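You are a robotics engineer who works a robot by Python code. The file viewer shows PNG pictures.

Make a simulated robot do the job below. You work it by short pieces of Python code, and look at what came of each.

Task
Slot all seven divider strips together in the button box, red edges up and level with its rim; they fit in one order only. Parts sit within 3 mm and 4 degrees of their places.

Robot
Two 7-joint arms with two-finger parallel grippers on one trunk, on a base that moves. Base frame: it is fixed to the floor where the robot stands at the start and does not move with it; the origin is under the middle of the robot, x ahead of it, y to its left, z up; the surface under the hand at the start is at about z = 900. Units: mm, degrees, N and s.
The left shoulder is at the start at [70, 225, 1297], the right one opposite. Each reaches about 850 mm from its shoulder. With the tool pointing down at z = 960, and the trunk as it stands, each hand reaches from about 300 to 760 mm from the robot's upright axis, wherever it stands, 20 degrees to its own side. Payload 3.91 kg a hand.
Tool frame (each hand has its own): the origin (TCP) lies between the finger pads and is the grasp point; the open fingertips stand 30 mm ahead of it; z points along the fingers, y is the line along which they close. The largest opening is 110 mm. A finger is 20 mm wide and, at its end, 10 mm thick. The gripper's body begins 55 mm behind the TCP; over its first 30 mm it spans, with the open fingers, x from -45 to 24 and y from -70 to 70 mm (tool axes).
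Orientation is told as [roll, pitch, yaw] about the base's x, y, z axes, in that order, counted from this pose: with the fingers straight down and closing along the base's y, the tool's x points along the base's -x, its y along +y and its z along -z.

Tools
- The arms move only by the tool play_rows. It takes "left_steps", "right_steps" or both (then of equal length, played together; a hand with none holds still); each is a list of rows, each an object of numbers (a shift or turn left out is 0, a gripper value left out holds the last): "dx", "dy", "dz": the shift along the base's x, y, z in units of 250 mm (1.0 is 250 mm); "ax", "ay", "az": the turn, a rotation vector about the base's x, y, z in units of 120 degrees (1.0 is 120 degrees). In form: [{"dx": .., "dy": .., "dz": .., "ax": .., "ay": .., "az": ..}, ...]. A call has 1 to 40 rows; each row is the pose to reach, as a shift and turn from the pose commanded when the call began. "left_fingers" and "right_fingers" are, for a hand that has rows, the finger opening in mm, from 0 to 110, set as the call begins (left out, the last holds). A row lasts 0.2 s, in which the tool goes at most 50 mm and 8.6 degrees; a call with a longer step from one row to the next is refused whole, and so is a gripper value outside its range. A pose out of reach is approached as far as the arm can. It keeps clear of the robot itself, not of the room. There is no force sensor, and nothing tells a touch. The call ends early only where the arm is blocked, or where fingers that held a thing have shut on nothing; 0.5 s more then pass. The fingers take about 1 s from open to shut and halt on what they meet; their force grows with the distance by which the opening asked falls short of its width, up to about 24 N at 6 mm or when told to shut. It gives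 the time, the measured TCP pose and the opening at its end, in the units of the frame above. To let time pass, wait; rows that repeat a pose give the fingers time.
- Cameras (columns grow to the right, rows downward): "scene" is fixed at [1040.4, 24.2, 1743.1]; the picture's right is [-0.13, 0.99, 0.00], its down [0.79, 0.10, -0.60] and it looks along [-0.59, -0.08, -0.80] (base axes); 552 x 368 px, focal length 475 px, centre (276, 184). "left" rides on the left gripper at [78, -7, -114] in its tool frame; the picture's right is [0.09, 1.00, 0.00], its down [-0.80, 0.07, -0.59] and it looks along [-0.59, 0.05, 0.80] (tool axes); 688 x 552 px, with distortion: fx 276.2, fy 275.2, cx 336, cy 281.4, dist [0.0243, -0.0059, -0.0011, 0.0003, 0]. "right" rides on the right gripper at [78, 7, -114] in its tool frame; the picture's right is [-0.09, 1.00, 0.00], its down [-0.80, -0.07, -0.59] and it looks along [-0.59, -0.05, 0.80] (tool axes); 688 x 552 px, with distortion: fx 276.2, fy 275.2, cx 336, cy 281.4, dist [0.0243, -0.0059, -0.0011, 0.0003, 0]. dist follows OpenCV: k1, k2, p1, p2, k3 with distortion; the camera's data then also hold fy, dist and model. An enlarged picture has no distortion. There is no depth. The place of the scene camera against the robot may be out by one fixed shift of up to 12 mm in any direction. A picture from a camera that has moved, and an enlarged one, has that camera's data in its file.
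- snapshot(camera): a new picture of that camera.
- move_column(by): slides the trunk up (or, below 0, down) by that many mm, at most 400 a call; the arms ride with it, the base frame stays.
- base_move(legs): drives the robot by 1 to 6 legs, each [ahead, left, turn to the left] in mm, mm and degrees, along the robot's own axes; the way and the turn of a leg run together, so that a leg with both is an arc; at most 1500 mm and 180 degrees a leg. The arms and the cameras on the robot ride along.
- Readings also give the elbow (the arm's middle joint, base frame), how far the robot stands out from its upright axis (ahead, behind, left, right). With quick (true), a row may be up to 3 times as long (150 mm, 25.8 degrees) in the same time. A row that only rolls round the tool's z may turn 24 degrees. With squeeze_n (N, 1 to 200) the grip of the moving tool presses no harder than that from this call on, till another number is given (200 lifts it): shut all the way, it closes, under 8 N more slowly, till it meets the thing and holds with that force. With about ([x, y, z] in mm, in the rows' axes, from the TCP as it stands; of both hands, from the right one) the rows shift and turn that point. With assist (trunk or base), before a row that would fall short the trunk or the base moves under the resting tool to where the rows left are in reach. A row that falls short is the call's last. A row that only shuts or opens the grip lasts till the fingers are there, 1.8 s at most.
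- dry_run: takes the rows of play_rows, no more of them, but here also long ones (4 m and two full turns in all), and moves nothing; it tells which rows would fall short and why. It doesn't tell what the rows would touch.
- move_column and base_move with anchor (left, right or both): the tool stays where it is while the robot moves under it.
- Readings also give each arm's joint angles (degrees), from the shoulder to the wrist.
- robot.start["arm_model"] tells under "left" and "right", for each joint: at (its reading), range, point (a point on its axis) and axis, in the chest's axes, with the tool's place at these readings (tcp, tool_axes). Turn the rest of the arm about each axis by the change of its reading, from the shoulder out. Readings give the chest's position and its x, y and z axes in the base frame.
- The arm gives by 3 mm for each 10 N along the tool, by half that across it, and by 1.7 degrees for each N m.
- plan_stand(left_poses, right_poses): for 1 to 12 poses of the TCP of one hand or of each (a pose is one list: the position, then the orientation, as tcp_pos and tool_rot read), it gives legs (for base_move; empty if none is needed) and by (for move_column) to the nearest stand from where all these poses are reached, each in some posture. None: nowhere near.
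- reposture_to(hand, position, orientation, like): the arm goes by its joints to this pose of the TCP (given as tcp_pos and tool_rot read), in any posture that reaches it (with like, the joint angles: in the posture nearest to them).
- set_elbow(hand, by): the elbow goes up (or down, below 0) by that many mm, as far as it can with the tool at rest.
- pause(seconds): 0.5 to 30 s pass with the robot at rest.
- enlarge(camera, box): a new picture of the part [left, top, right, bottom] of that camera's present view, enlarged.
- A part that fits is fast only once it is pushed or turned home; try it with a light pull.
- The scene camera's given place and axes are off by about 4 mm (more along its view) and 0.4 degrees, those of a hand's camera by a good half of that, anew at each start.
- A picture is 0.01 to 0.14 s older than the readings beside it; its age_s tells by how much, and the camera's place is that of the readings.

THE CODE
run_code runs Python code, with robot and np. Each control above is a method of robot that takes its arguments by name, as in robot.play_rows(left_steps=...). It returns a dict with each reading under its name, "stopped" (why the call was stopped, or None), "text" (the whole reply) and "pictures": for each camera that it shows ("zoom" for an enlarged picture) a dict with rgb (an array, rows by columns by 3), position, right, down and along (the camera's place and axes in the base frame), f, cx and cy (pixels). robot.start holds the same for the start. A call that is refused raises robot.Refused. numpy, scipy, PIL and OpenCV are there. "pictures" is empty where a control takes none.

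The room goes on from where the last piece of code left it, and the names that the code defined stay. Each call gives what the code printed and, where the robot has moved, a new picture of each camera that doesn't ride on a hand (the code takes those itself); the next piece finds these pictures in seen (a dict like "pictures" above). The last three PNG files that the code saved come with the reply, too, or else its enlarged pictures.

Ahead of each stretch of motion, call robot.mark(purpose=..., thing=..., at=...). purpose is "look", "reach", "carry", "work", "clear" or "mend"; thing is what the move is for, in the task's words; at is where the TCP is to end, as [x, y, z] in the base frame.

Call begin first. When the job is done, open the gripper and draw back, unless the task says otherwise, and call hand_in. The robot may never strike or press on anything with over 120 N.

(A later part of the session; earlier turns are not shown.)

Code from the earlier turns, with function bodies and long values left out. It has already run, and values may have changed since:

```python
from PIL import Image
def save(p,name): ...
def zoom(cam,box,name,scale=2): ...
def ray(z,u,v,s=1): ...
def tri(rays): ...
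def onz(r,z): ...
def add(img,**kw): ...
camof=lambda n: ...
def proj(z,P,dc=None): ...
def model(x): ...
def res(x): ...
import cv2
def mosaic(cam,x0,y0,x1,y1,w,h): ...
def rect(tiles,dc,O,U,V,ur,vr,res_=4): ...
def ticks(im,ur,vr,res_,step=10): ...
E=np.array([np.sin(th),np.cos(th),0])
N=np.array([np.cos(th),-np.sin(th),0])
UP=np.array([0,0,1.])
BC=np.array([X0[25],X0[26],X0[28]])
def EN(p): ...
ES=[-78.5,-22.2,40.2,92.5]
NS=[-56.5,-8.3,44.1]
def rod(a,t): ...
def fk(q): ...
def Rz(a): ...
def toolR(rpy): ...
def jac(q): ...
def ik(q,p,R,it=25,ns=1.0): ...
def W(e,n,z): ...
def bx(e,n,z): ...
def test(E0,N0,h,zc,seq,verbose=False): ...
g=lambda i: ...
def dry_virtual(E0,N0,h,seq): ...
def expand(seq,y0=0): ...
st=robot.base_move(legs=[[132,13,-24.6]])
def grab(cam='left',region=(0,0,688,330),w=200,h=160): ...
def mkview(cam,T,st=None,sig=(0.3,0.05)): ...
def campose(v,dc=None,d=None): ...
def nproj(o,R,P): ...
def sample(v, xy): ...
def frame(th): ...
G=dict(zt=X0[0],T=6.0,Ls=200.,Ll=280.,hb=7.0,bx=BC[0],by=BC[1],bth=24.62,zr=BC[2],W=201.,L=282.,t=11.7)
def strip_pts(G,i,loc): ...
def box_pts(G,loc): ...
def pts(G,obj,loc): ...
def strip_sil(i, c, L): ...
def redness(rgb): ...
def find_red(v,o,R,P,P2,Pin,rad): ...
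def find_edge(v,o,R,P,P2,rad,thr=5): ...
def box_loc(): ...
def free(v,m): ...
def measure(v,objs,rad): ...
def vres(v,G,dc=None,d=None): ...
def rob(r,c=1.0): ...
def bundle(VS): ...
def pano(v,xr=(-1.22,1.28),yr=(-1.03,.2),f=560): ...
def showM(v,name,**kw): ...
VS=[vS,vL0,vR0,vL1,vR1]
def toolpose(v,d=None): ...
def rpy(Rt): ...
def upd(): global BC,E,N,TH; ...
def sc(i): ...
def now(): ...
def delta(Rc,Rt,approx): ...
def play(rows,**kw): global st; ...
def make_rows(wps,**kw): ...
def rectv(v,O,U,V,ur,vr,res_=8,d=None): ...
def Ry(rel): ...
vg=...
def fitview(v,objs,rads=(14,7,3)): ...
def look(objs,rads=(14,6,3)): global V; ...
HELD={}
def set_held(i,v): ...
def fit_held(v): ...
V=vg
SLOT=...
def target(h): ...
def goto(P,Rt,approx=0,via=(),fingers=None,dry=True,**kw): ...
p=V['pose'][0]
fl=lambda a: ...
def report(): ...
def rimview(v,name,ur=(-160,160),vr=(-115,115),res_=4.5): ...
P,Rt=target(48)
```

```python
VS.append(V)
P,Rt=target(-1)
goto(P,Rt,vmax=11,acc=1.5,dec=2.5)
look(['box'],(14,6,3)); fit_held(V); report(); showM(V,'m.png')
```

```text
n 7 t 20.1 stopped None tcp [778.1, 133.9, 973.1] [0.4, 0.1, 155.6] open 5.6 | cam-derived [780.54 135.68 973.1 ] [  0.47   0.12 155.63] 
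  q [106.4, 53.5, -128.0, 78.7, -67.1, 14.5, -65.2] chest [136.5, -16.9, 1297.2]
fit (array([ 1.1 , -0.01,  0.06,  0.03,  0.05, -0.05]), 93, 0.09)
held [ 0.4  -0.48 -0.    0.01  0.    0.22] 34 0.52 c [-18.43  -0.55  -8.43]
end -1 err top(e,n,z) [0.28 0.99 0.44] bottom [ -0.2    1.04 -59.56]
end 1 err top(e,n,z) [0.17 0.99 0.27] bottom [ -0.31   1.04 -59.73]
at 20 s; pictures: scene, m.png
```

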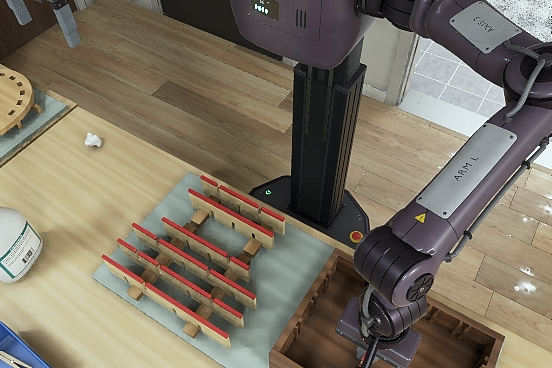

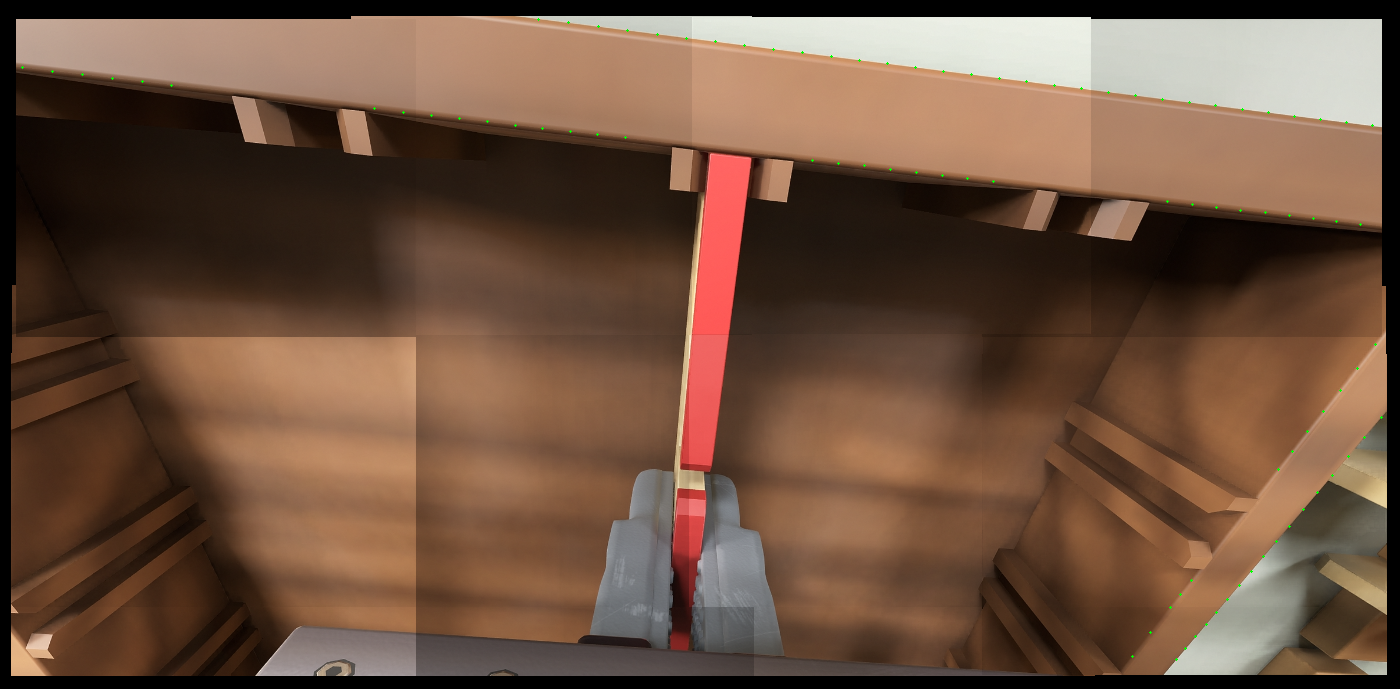

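```python
_bl=box_loc
def box_loc():
    loc,dl=_bl(); a=[];b=[]; hl=G['L']/2;hw=G['W']/2
    for s in(1,-1):
        for w in(-9.05,9.05):
            for u in(1.3,2.1,2.9,3.7,4.4):
                for e in ES: a.append([(e+w)/hl,s*(hw-u)/hw,0,0]);b.append([0,.001,0,0])
                for n in NS: a.append([s*(hl-u)/hl,(n+w)/hw,0,0]);b.append([.001,0,0,0])
    return np.vstack([loc,a]),np.vstack([dl,b])
ES=[-78.4,-22.2,40.1,92.3]; NS=[-56.4,-8.3,44.0]
SLOT={3:(ES[1],0,lambda:-N),6:(0,NS[1],lambda:-E),1:(ES[3],0,lambda:N),5:(0,NS[2],lambda:E),4:(ES[0],0,lambda:-N),7:(0,NS[0],lambda:-E),2:(ES[2],0,lambda:-N)}
RACK=[1,2,4,5,6,7]
NAME={3:'first',6:'second',1:'third',5:'fourth',4:'fifth',7:'sixth',2:'seventh'}
def release():
    robot.mark(purpose='clear',thing=NAME[HELD['i']]+' divider strip',at=fl(V['pose'][0]+65*UP))
    play([dict(dz=0)],left_fingers=24)
    assert st['left_opening']>18
def reach(i,off,rel,turn):
    p=V['pose'][0]; P=sc(i)+off*E+48*UP
    robot.mark(purpose='reach',thing=NAME[i]+' divider strip',at=fl(sc(i)+off*E-8*UP))
    goto(P,Ry(rel),turn,via=[(p+68*UP,0),(P+18*UP,1)])
    look(RACK,(20,8,3)); p,Rt=V['pose']; print('strip in tool',Rt.T@(sc(i)-p),rpy(Rt)); showM(V,'m.png')
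release(); reach(6,-9,-270,-90); zoom('scene',[265,208,505,368],'b4')
```

```text
n 1 t 20.9 stopped None tcp [778.5, 134.3, 972.7] [0.4, 0.0, 155.6] open 24.3 | cam-derived [779.79 134.43 971.48] [  0.55  -0.08 155.45] 
  q [106.3, 53.5, -128.0, 78.8, -67.0, 14.4, -65.1] chest [137.0, -17.0, 1297.1]
n 16 t 25.3 stopped None tcp [687.5, -211.3, 1017.9] [0.2, -0.3, 65.3] open 24.3 | cam-derived [ 688.64 -209.51 1016.81] [ 0.08 -0.37 65.36] 
  q [107.1, 3.3, -126.9, 65.0, -63.8, 29.9, -117.1] chest [136.1, -17.9, 1297.7]
fit (array([ 0.59, -0.78, -0.42, -0.05,  0.01, -0.03]), 312, 0.11)
strip in tool [-8.86 -0.37 47.4 ] [ 0.08 -0.32 65.33]
b4 {'f': 1093.3, 'cx': 25.3, 'cy': -55.2} (368, 552, 3)
at 25 s; pictures: scene, m.png, b4.png
```

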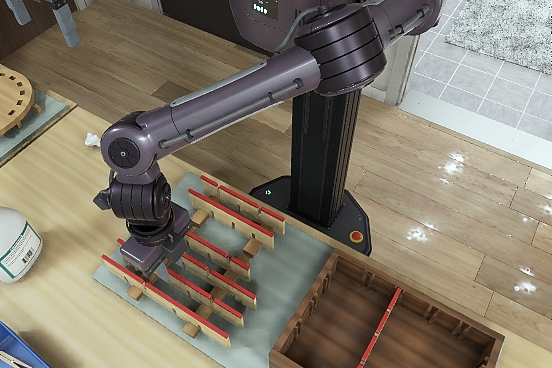

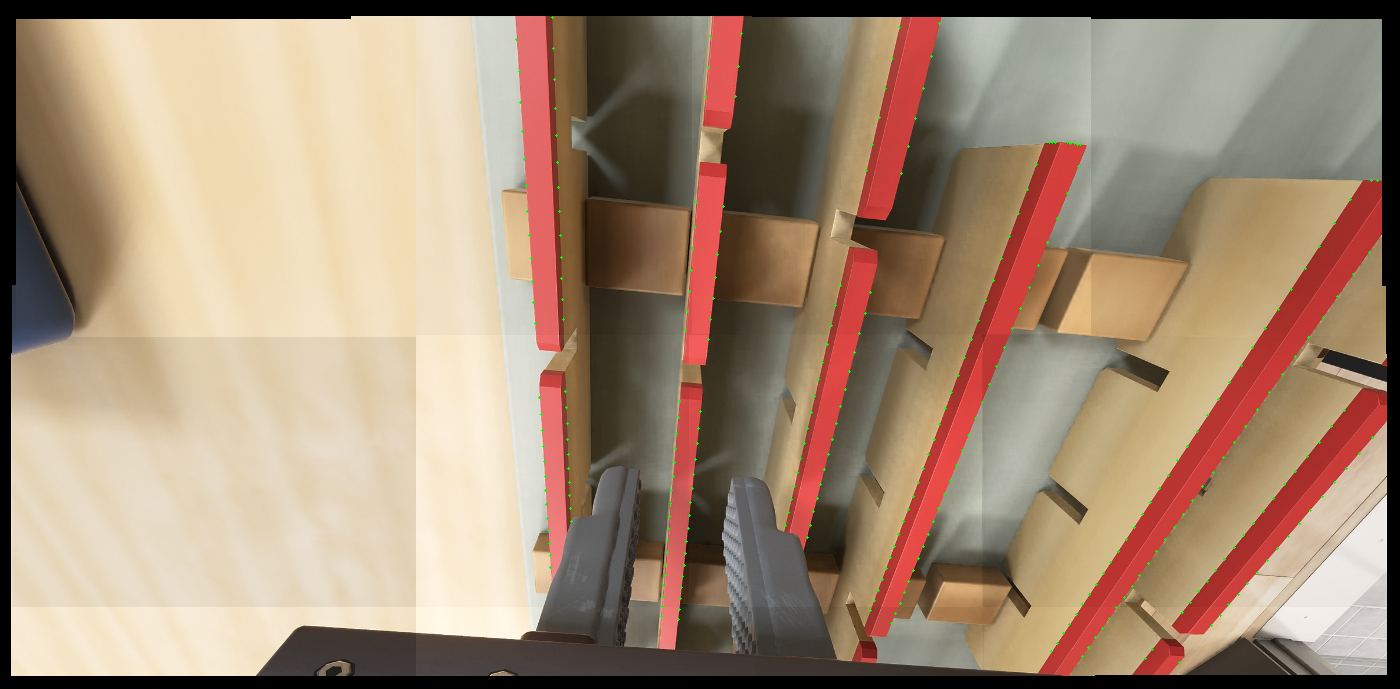

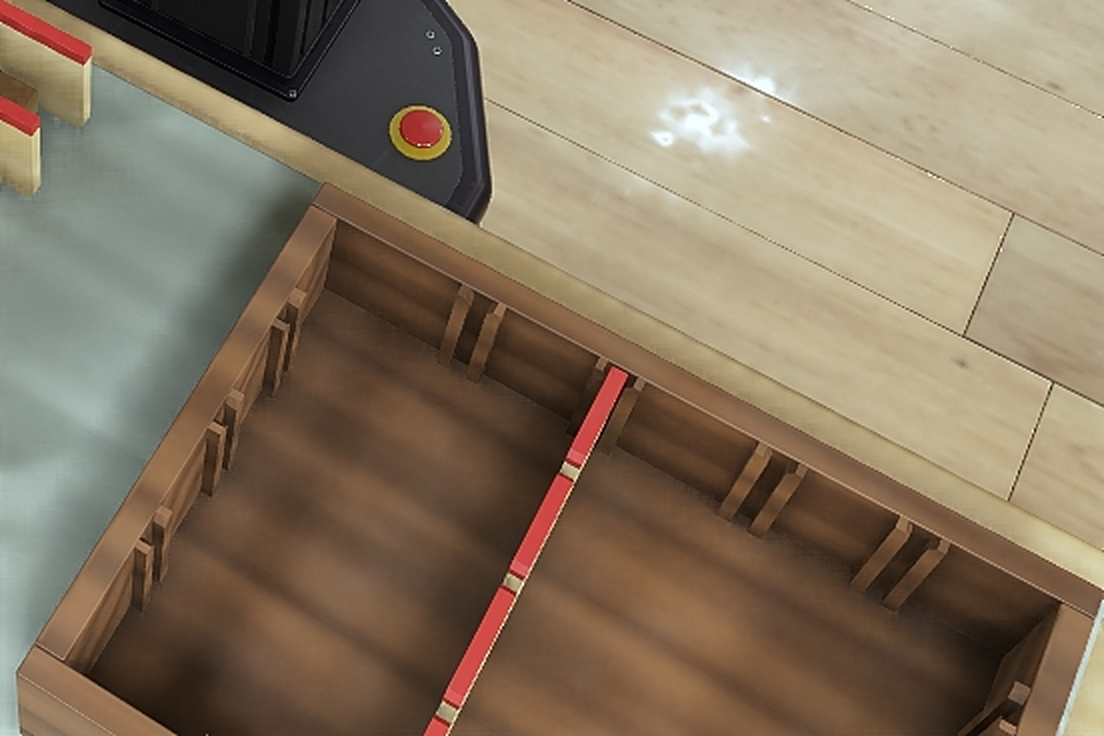

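```python
def grasp(i,off,rel):
    global VG
    Rt=Ry(rel); goto(sc(i)+off*E-8*UP+0.5*Rt[:,1],Rt,vmax=25,acc=2,dec=2.5)
    look(RACK); p,Rt=V['pose']; c=Rt.T@(sc(i)-p); print('before closing',c); VS.append(V)
    assert abs(c[1]+.5)<1.8
    play([dict(dz=0)],left_fingers=0); RACK.remove(i)
    look(RACK); VG=V; set_held(i,V); showM(V,'g.png')
VS.append(V); grasp(6,-9,-270)
def carry(turn,dry=True,h=69):
    P,Rt=target(h); p=V['pose'][0]
    if dry!='only': robot.mark(purpose='carry',thing=NAME[HELD['i']]+' divider strip',at=fl(target(0)[0]))
    goto(P,Rt,turn,via=[(p+97*UP,0),(P+15*UP,1)],dry=dry)
    if dry!='only': look(['box'],(14,6,3)); fit_held(V); report(); showM(V,'m.png'); rimview(V,'o.png')
carry(180,'only')
```

```text
n 5 t 26.7 stopped None tcp [687.8, -210.4, 962.6] [-0.1, -0.1, 65.3] open 24.3 | cam-derived [ 688.82 -209.81  962.22] [-0.07 -0.02 65.43] 
  q [100.8, 2.3, -128.7, 62.2, -59.5, 26.5, -116.8] chest [136.0, -18.0, 1297.7]
fit (array([ 0.68, -0.65,  0.09,  0.02,  0.05, -0.08]), 173, 0.13)
before closing [-8.8  -0.06 -7.47]
n 1 t 27.7 stopped None tcp [687.4, -210.3, 962.8] [0.0, -0.1, 65.3] open 5.4 | cam-derived [ 688.37 -209.65  962.41] [ 0.   -0.08 65.41] 
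  q [100.9, 2.3, -128.7, 62.2, -59.6, 26.5, -116.8] chest [136.1, -18.0, 1297.7]
fit (array([ 0.62, -0.66,  0.13,  0.01,  0.05, -0.08]), 144, 0.09)
strip in tool by rack pose [-8.84 -0.48 -7.32]
held [-0.01 -0.39 -0.    0.01  0.    0.02] 28 0.33 c [-8.85 -0.4  -7.32]
[[ 687.74 -209.89  970.29    0.      0.      0.  ]
 [ 687.74 -209.89  995.37    0.      0.      0.  ]
 [ 687.75 -209.85 1037.17    0.02    0.      0.  ]
 [ 690.29 -197.74 1058.89    5.69    0.      0.  ]
 [ 693.95 -180.3  1058.84   13.85    0.      0.  ]
 [ 697.6  -162.86 1058.79   22.01    0.      0.  ]
 [ 701.26 -145.42 1058.74   30.17    0.      0.  ]
 [ 704.91 -127.99 1058.69   38.33    0.      0.  ]
 [ 708.57 -110.55 1058.64   46.5     0.      0.  ]
 [ 712.23  -93.11 1058.59   54.66    0.      0.  ]
 [ 715.88  -75.67 1058.54   62.82    0.      0.  ]
 [ 719.54  -58.23 1058.48   70.98    0.      0.  ]
 [ 723.2   -40.8  1058.43   79.14    0.      0.  ]
 [ 726.85  -23.36 1058.38   87.3     0.      0.  ]
 [ 730.51   -5.92 1058.33   95.47    0.      0.  ]
 [ 734.17   11.52 1058.28  103.63    0.      0.01]
 [ 737.82   28.96 1058.23  111.79    0.      0.01]
 [ 741.48   46.4  1058.18  119.95    0.      0.01]
 [ 745.14   63.83 1058.13  128.11    0.      0.01]
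 [ 748.79   81.27 1058.08  136.27    0.      0.01]
 [ 752.45   98.71 1058.03  144.44    0.      0.01]
 [ 756.11  116.15 1057.98  152.6     0.      0.01]
 [ 759.76  133.59 1057.93  160.76    0.      0.01]
 [ 763.42  151.02 1057.88  168.92    0.      0.01]
 [ 766.47  165.56 1057.74  175.72    0.      0.01]
 [ 768.19  173.76 1049.71  179.56    0.      0.01]
 [ 768.38  174.69 1042.81  180.      0.      0.01]]
at 28 s; pictures: scene, g.png
```

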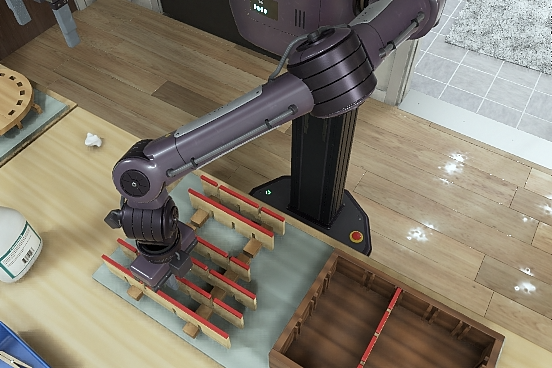

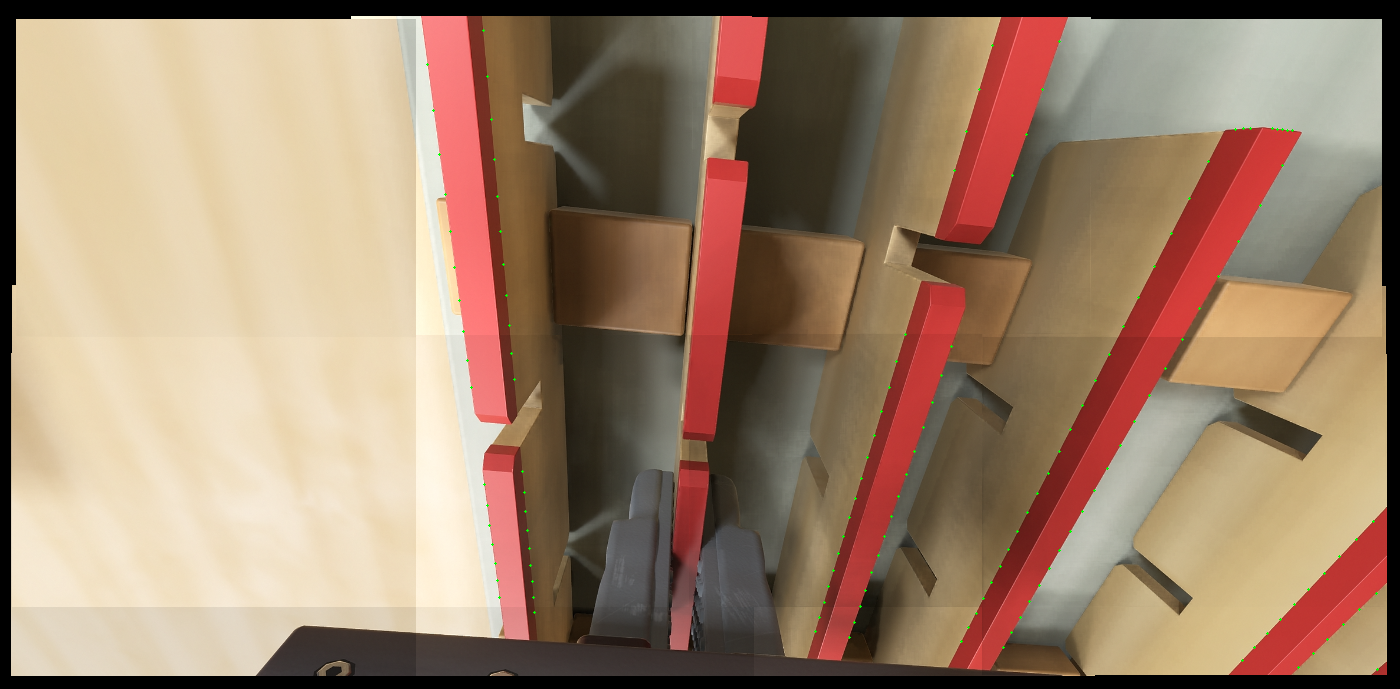

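```python
carry(180); zoom('scene',[265,208,505,368],'b4')
```

```text
n 27 t 34.3 stopped None tcp [765.8, 175.8, 1041.2] [-0.1, 0.0, -115.0] open 5.4 | cam-derived [ 768.64  176.07 1042.46] [  -0.14   -0.13 -114.98] 
  q [115.1, 62.2, -123.8, 83.5, -79.9, 12.5, 18.4] chest [136.0, -15.9, 1297.6]
fit (array([ 0.01, -0.45,  0.36, -0.08,  0.01, -0.06]), 198, 0.16)
held [-0.   -0.33 -0.    0.    0.   -0.04] 28 0.24 c [-8.85 -0.33 -7.32]
end -1 err top(e,n,z) [ 1.65  0.34 68.08] bottom [1.7  0.22 8.08]
end 1 err top(e,n,z) [ 1.66 -1.04 67.88] bottom [ 1.7  -1.16  7.88]
b4 {'f': 1093.3, 'cx': 25.3, 'cy': -55.2} (368, 552, 3)
at 34 s; pictures: scene, m.png, o.png, b4.png
```

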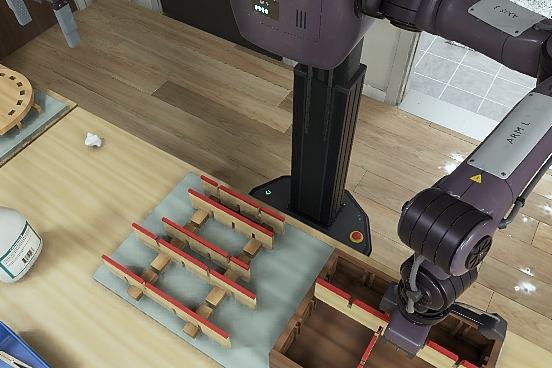

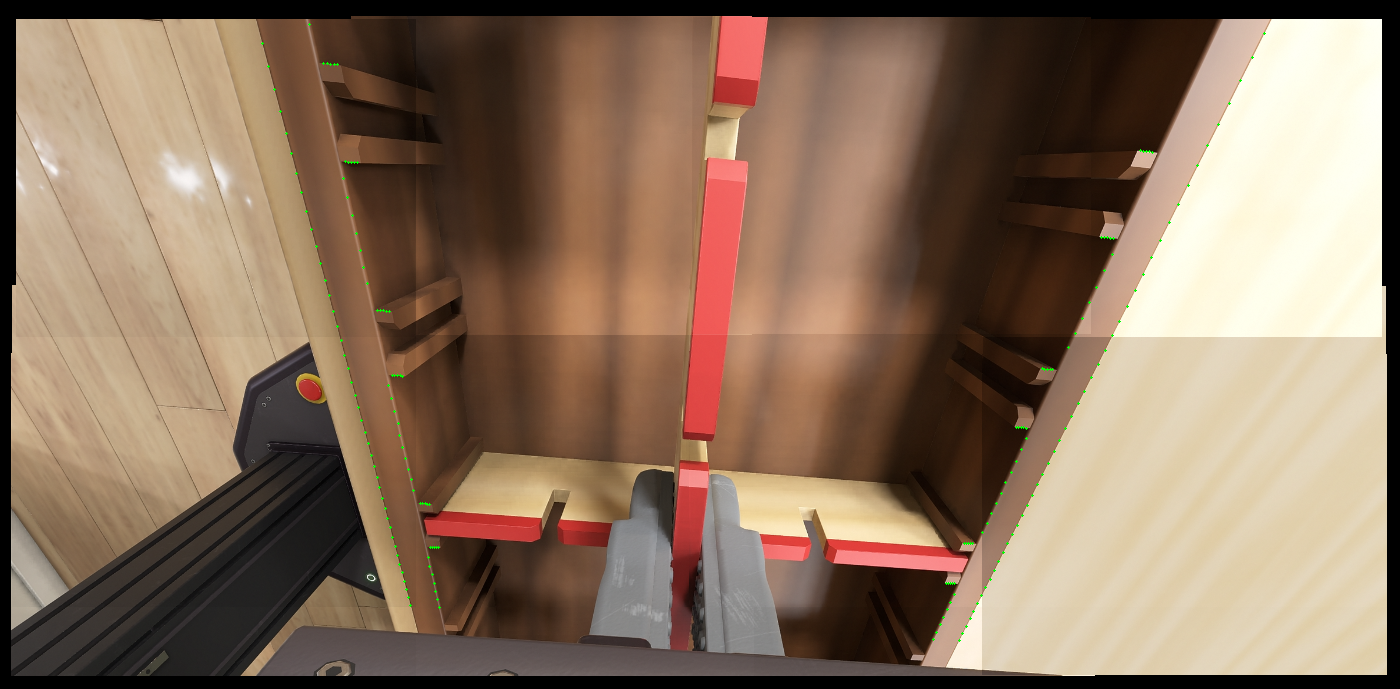

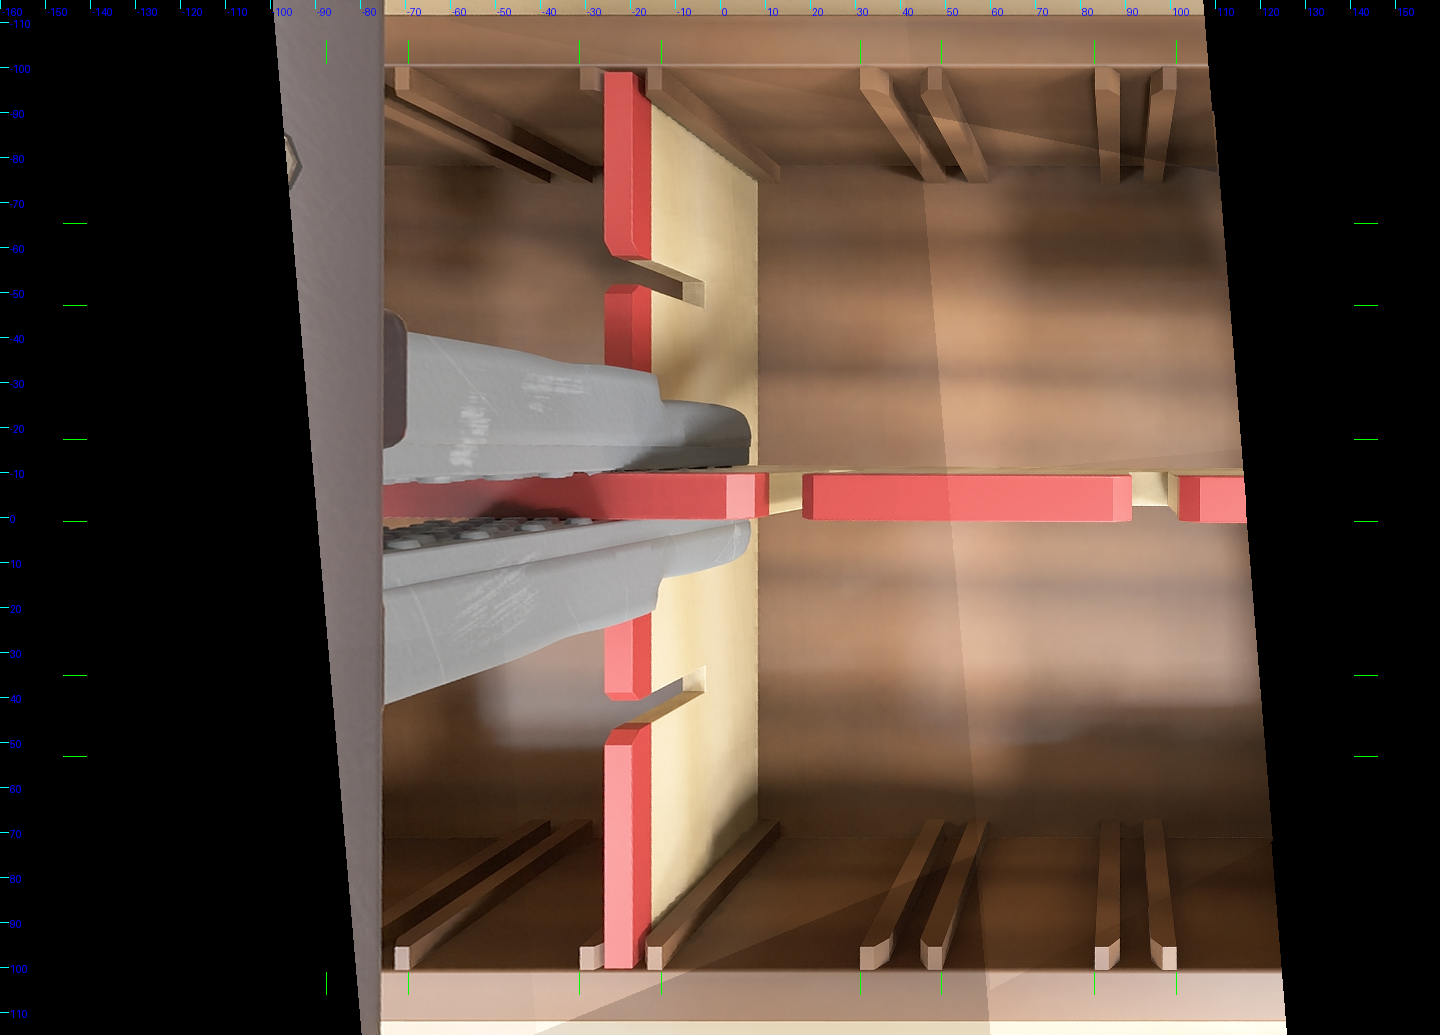

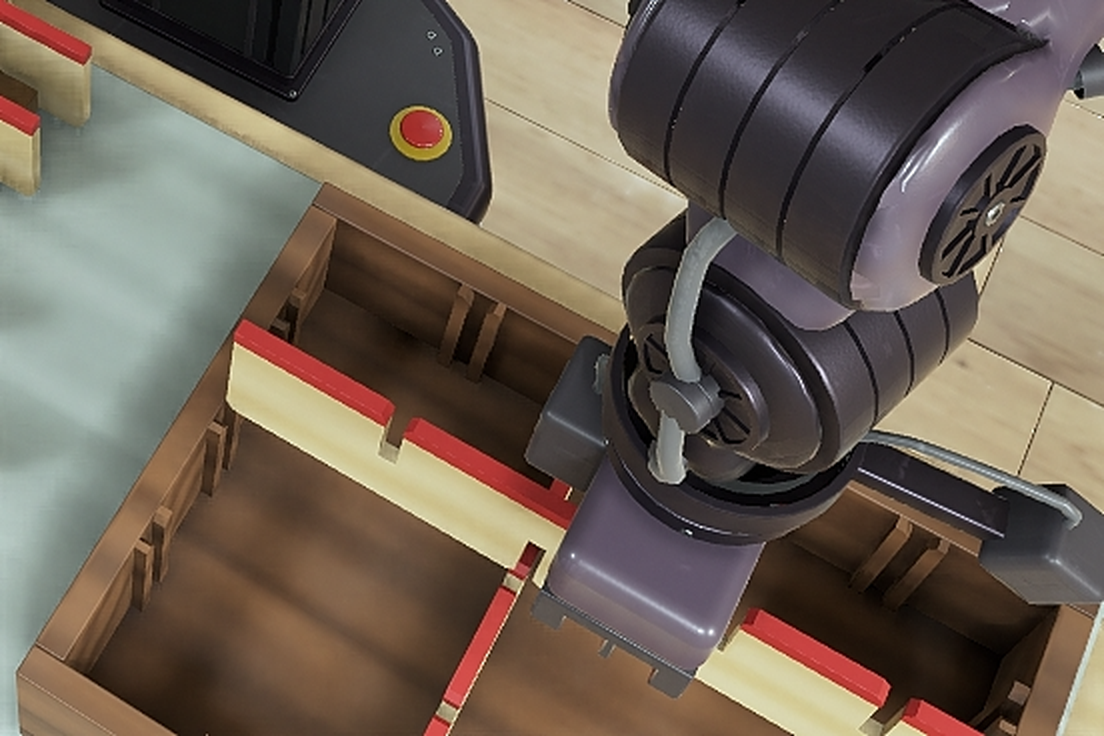

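```python
def scene_view():
    return mkview('scene',mosaic('scene',265,240,510,368,93,62),sig=(.01,.001))
def scene_check(name='sc.png'):
    vs=scene_view(); p,Rt=V['pose']; c=p+Rt@HELD['c']; F=Rt@HELD['F']; e=F[:,0]*np.sign(F[:,0]@E); n=F[:,1]*np.sign(F[:,1]@N)
    im=rectv(vs,c+3*n,e,-F[:,2],(-150,150),(-15,90),4.5)
    cv2.rectangle(im,(int(round((150-139.3)*4.5)),int(round(15*4.5))),(int(round((150+139.3)*4.5)),int(round(75*4.5))),(0,255,0),1)
    Image.fromarray(im).save(name)
scene_check()
```

```text
at 34 s; pictures: sc.png
```

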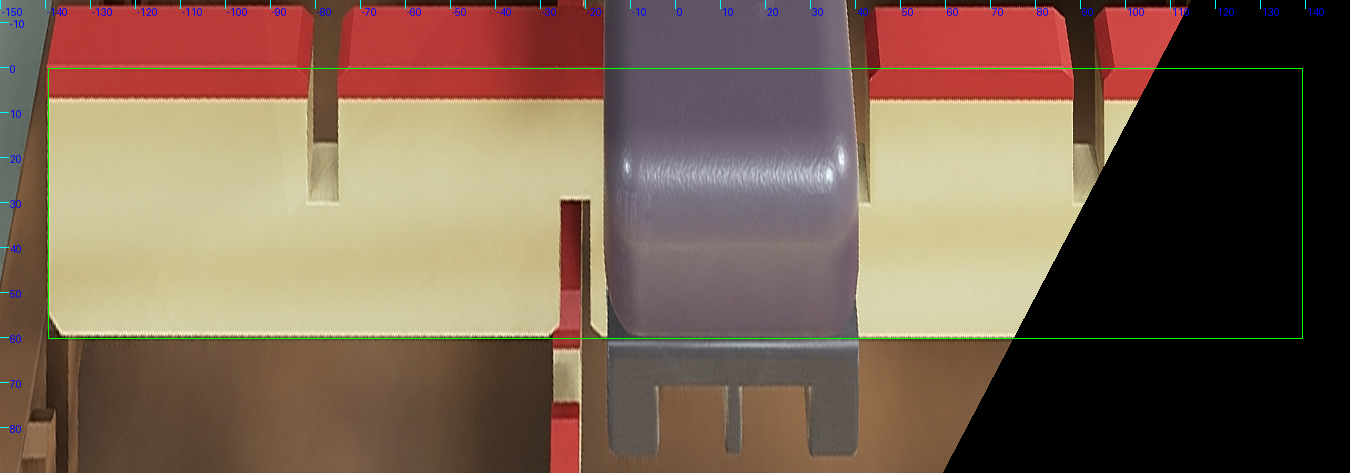

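```python
def enter(h=40):
    P,Rt=target(h)
    goto(P,Rt,via=[(target(63.5)[0],1)],vmax=7,blend=1,acc=1.5,dec=1.5)
    look(['box'],(14,6,3)); fit_held(V); report(); showM(V,'m.png')
def seat(h=-1.2):
    P,Rt=target(h)
    goto(P,Rt,vmax=8,acc=1.5,dec=2)
    look(['box'],(14,6,3)); fit_held(V); report(); showM(V,'m.png')
VS.append(V); enter(); scene_check()
```

```text
n 6 t 35.8 stopped None tcp [766.1, 173.8, 1013.6] [-0.1, 0.0, -114.6] open 5.4 | cam-derived [ 767.51  173.84 1014.65] [  -0.08   -0.12 -114.54] 
  q [111.3, 62.0, -123.9, 83.3, -76.2, 11.4, 19.5] chest [136.0, -15.8, 1297.6]
fit (array([ 0.54, -1.06, -0.17, -0.03,  0.05, -0.04]), 171, 0.16)
held [ 0.   -0.4   0.   -0.    0.    0.04] 27 0.25 c [-8.84 -0.4  -7.32]
end -1 err top(e,n,z) [-0.08 -0.25 40.31] bottom [ -0.08  -0.36 -19.69]
end 1 err top(e,n,z) [-0.08  0.04 40.3 ] bottom [ -0.08  -0.07 -19.7 ]
at 36 s; pictures: scene, m.png, sc.png
```

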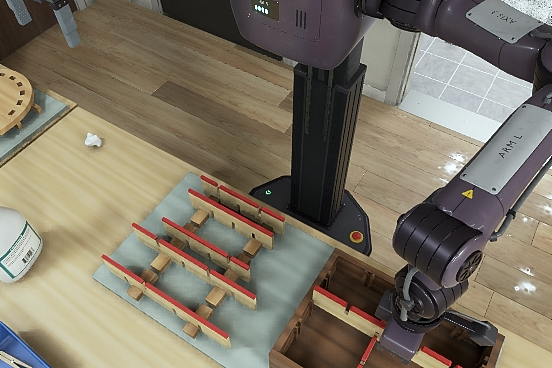

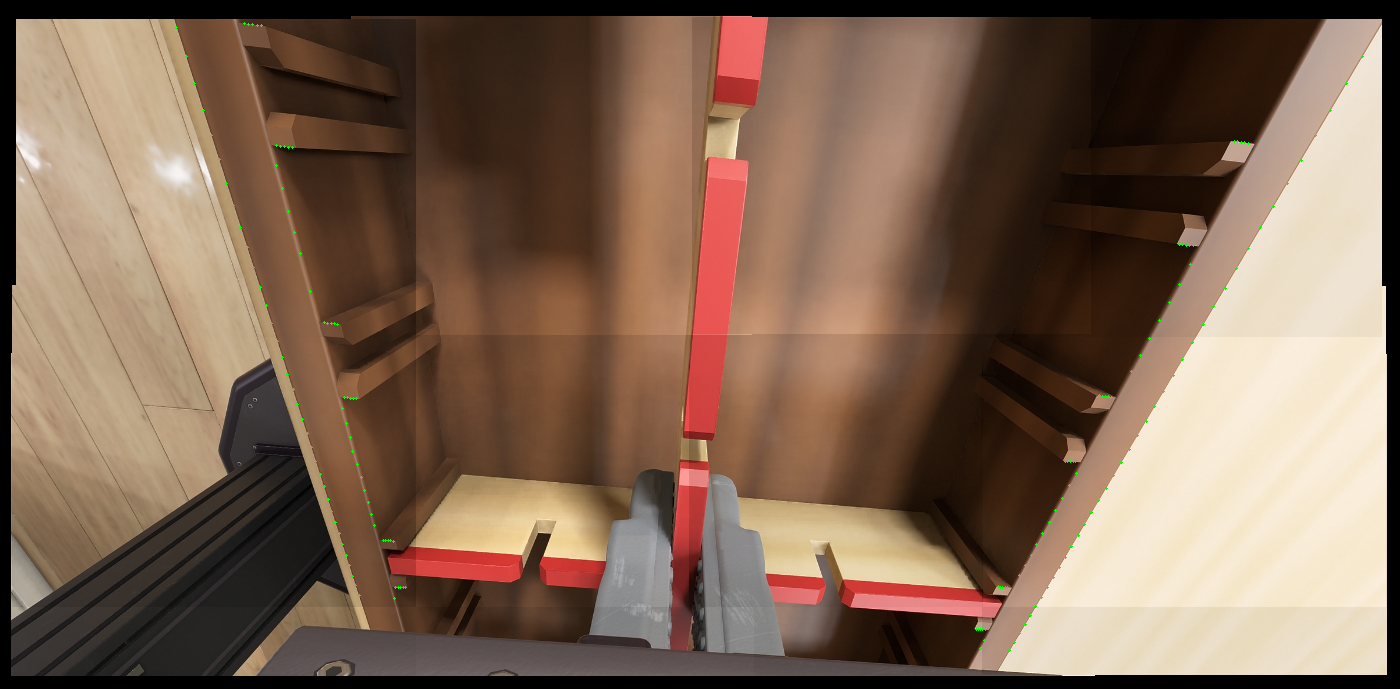

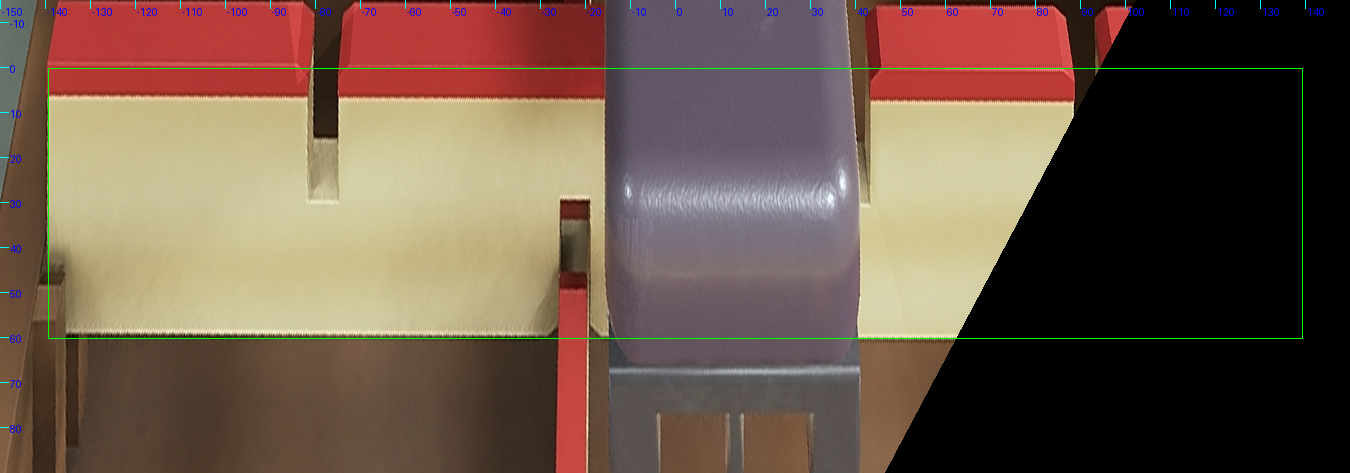

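```python
seat(); scene_check()
```

```text
n 7 t 37.4 stopped None tcp [766.1, 173.3, 975.1] [0.3, 0.3, -114.6] open 5.4 | cam-derived [767.64 172.02 974.28] [   0.33    0.12 -114.55] 
  q [105.6, 61.2, -124.0, 82.2, -70.6, 9.6, 20.3] chest [135.1, -16.1, 1296.0]
fit (array([-0.07,  1.03,  0.7 , -0.14,  0.04,  0.04]), 90, 0.21)
held [ 0.   -0.32  0.   -0.   -0.   -0.  ] 28 0.27 c [-8.84 -0.32 -7.32]
end -1 err top(e,n,z) [-3.75  0.03  1.1 ] bottom [ -3.4    0.31 -58.9 ]
end 1 err top(e,n,z) [-3.75  0.82 -0.54] bottom [ -3.4    1.1  -60.54]
at 37 s; pictures: scene, m.png, sc.png
```

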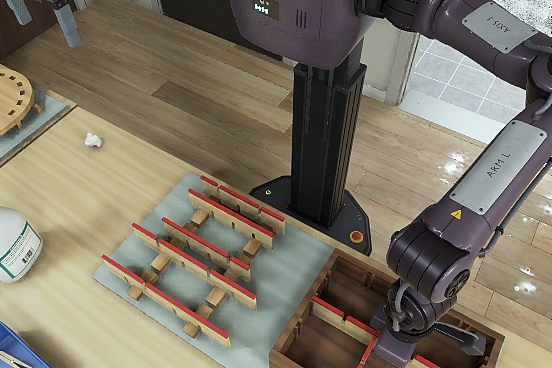

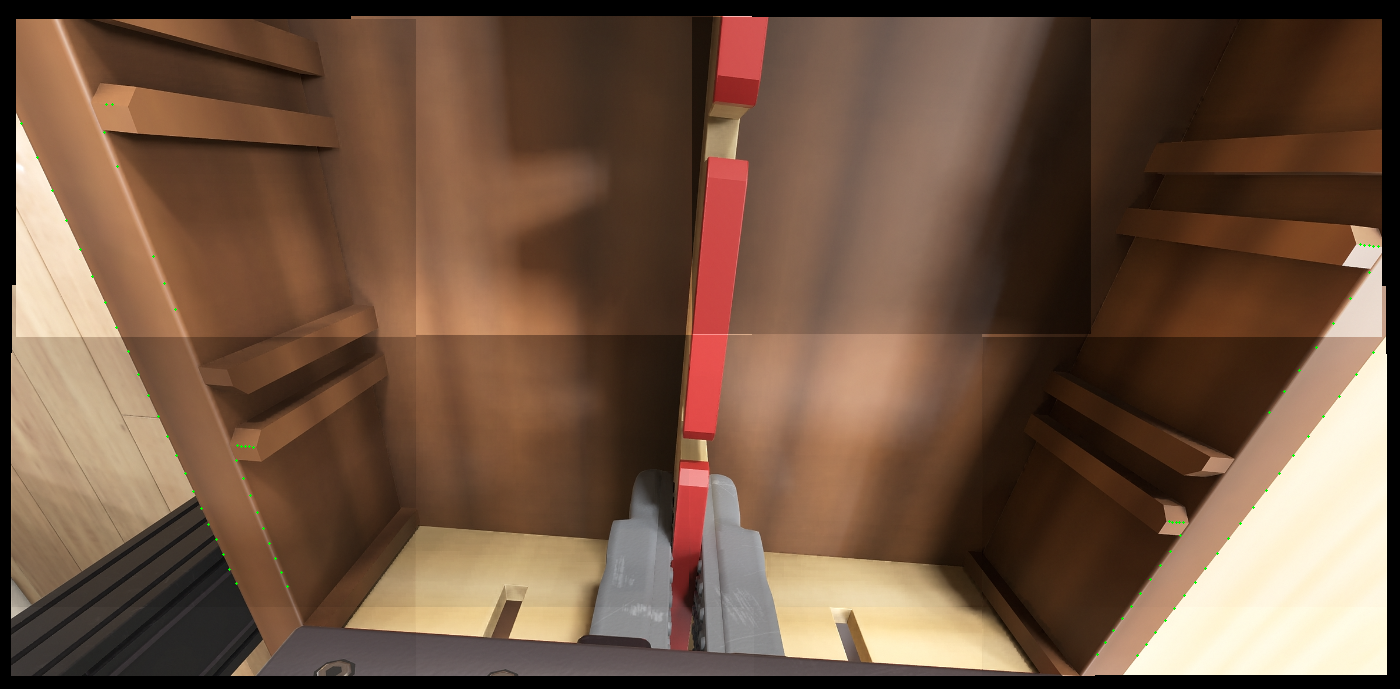

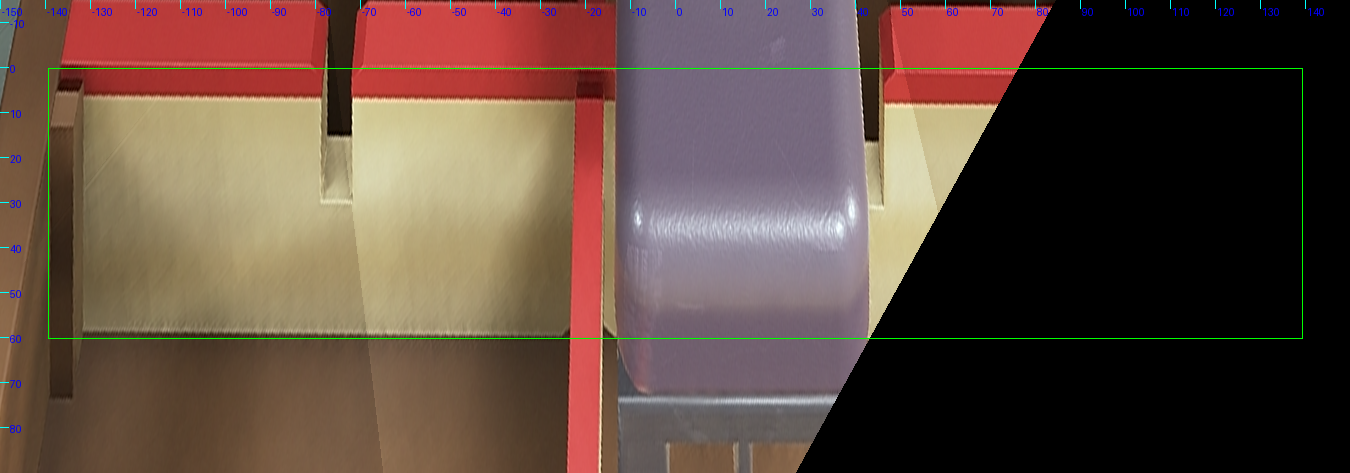

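```python
def robust_fit(v,objs):
    best=None
    for de,dn in ((0,0),(2,0),(-2,0),(0,2),(0,-2)):
        v['d']=np.r_[v['R']@(de*E+dn*N),0,0,0]
        try: out=fitview(v,objs,(14,6,3))
        except Exception as ex: continue
        s=(np.abs(vres(v,G))<1.0).sum()
        if best is None or s>best[0]: best=(s,v['d'].copy(),v['M'],out)
    v['d'],v['M']=best[1],best[2]; return best[0],best[3]
def look(objs,rads=(14,6,3)):
    global V
    V=mkview('left',grab(),st,(0.5,0.1)); print('fit',robust_fit(V,objs)); V['pose']=toolpose(V,V['d']); return V
look(['box']); report()
release(); reach(1,17.9,-90,0); zoom('scene',[265,208,505,368],'b4')
```

```text
fit (np.int64(83), (array([ 0.28, -1.41, -1.12, -0.15,  0.05,  0.05]), 101, 0.18))
end -1 err top(e,n,z) [-0.67  0.07  1.13] bottom [ -0.3    0.33 -58.86]
end 1 err top(e,n,z) [-0.66  0.87 -0.58] bottom [ -0.29   1.13 -60.57]
n 1 t 38.1 stopped None tcp [766.5, 172.0, 972.8] [-0.2, 0.0, -114.7] open 23.4 | cam-derived [767.88 171.93 973.98] [  -0.21   -0.08 -114.56] 
  q [105.4, 61.0, -124.0, 81.7, -70.8, 10.2, 20.1] chest [135.6, -16.2, 1295.9]
n 14 t 42.1 stopped None tcp [516.0, -103.0, 1016.9] [-0.2, 0.1, -114.7] open 23.4 | cam-derived [ 516.5  -102.77 1016.91] [  -0.26   -0.03 -114.51] 
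  q [108.8, 27.1, -113.1, 117.9, -69.7, 8.2, 88.7] chest [134.6, -17.4, 1297.7]
fit (np.int64(236), (array([ 1.25,  0.22,  0.2 , -0.03, -0.01, -0.07]), 239, 0.13))
strip in tool [-16.82  -0.56  47.58] [  -0.21    0.   -114.56]
b4 {'f': 1093.3, 'cx': 25.3, 'cy': -55.2} (368, 552, 3)
at 42 s; pictures: scene, m.png, b4.png
```

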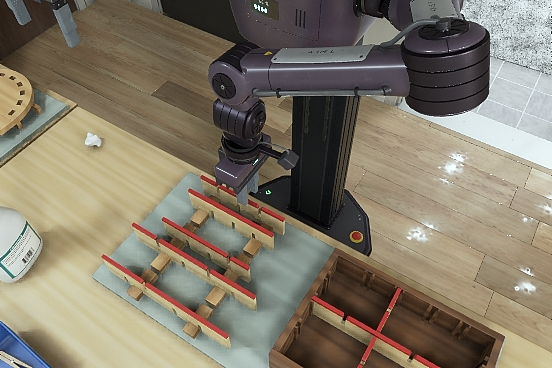

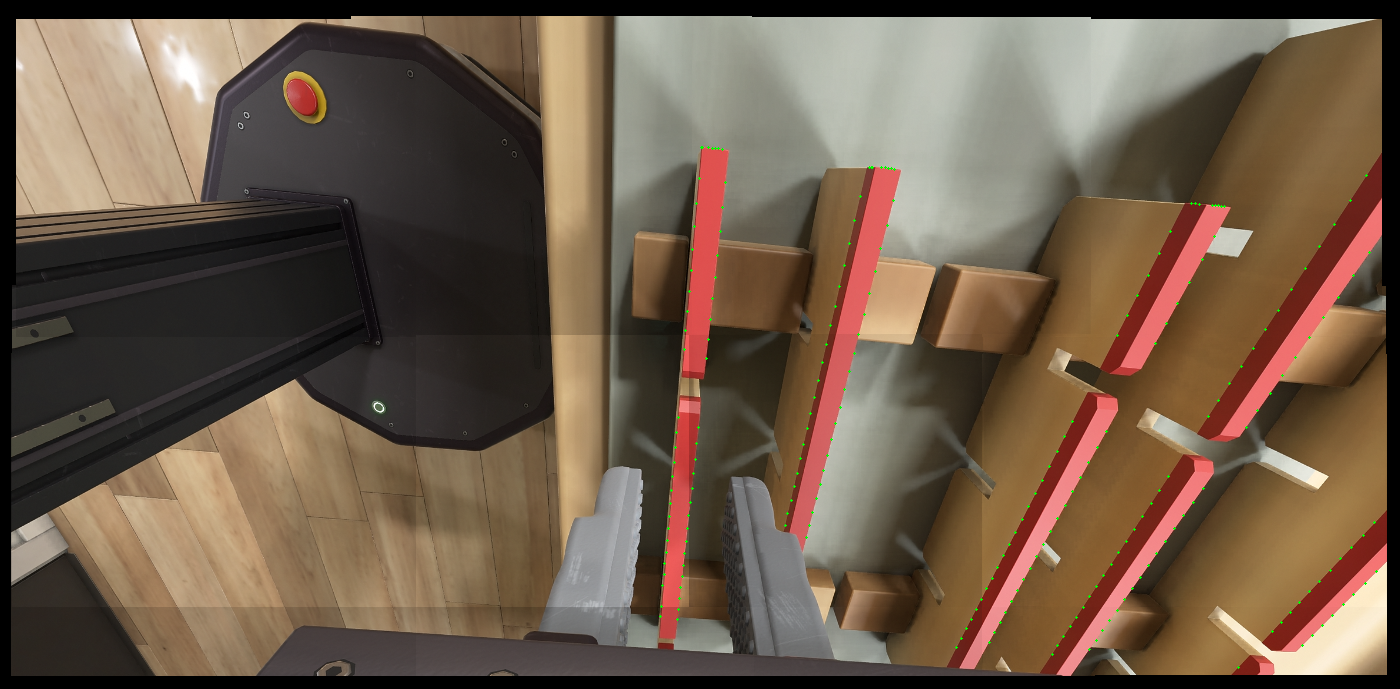

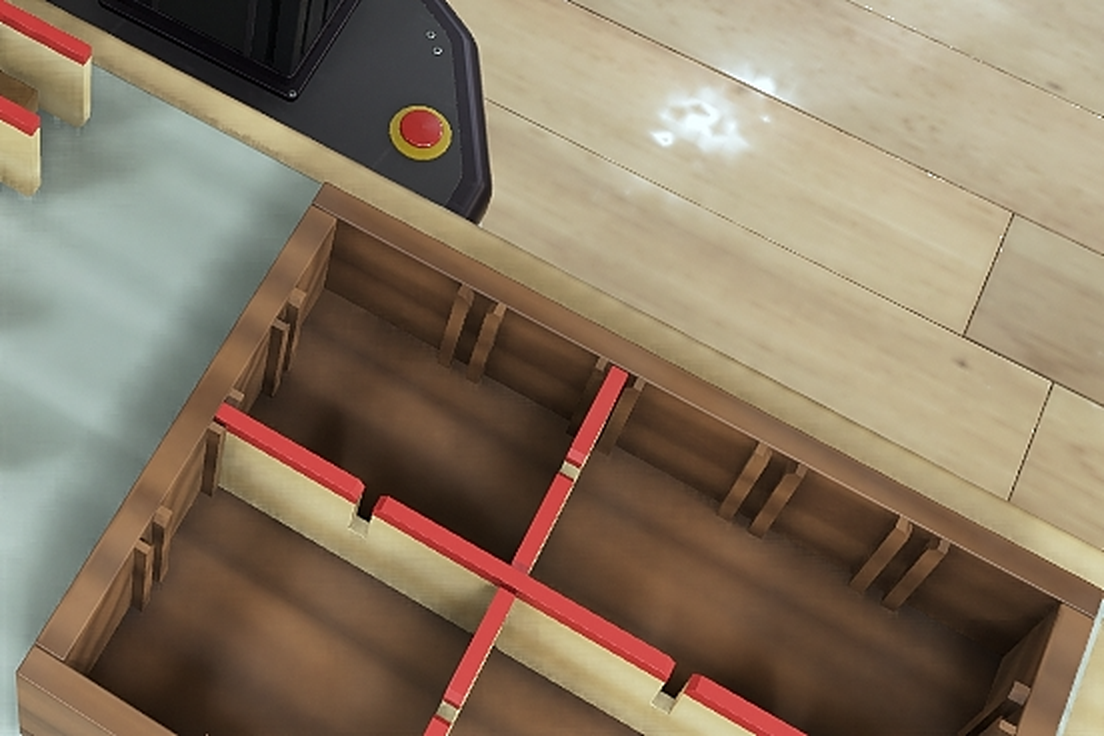

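```python
VS.append(V); grasp(1,17.9,-90)
assert 4<st['left_opening']<7.5
carry(-90)
```

```text
n 5 t 43.5 stopped None tcp [516.6, -100.0, 961.3] [-0.1, -0.1, -115.1] open 23.4 | cam-derived [ 515.88 -101.46  961.96] [  -0.19   -0.35 -115.04] 
  q [102.7, 25.5, -118.4, 115.0, -64.3, 1.0, 86.1] chest [134.6, -17.5, 1298.1]
fit (np.int64(116), (array([ 1.12, -1.53,  0.22, -0.07,  0.04, -0.06]), 119, 0.16))
before closing [-19.21   0.92  -8.41]
n 1 t 44.3 stopped None tcp [516.9, -100.5, 961.2] [-0.1, -0.1, -115.1] open 5.4 | cam-derived [ 516.24 -101.88  961.79] [  -0.22   -0.31 -114.97] 
  q [102.7, 25.4, -118.3, 114.8, -64.4, 1.1, 86.1] chest [134.8, -17.5, 1298.1]
fit (np.int64(80), (array([ 1.05, -1.51,  0.41, -0.1 , -0.02, -0.06]), 80, 0.1))
strip in tool by rack pose [-18.9    0.3   -8.76]
held [-0.05 -0.46  0.   -0.   -0.   -0.19] 37 0.32 c [-18.95  -0.39  -8.76]
n 16 t 48.6 stopped None tcp [826.8, 239.0, 1042.4] [0.0, -0.5, 155.3] open 5.4 | cam-derived [ 827.21  239.27 1042.4 ] [  0.22  -0.64 155.31] 
  q [116.7, 53.5, -139.0, 62.2, -73.2, 26.2, -84.5] chest [135.7, -15.5, 1298.1]
fit (np.int64(195), (array([-0.57, -0.64,  0.  , -0.12, -0.03, -0.01]), 233, 0.2))
held [ 0.02 -0.47 -0.    0.01  0.   -0.03] 36 0.47 c [-18.88  -0.46  -8.77]
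end -1 err top(e,n,z) [ 0.75  0.45 70.19] bottom [ 0.51  0.12 10.2 ]
end 1 err top(e,n,z) [ 0.93  0.44 69.11] bottom [0.69 0.12 9.11]
at 49 s; pictures: scene, g.png, m.png, o.png
```

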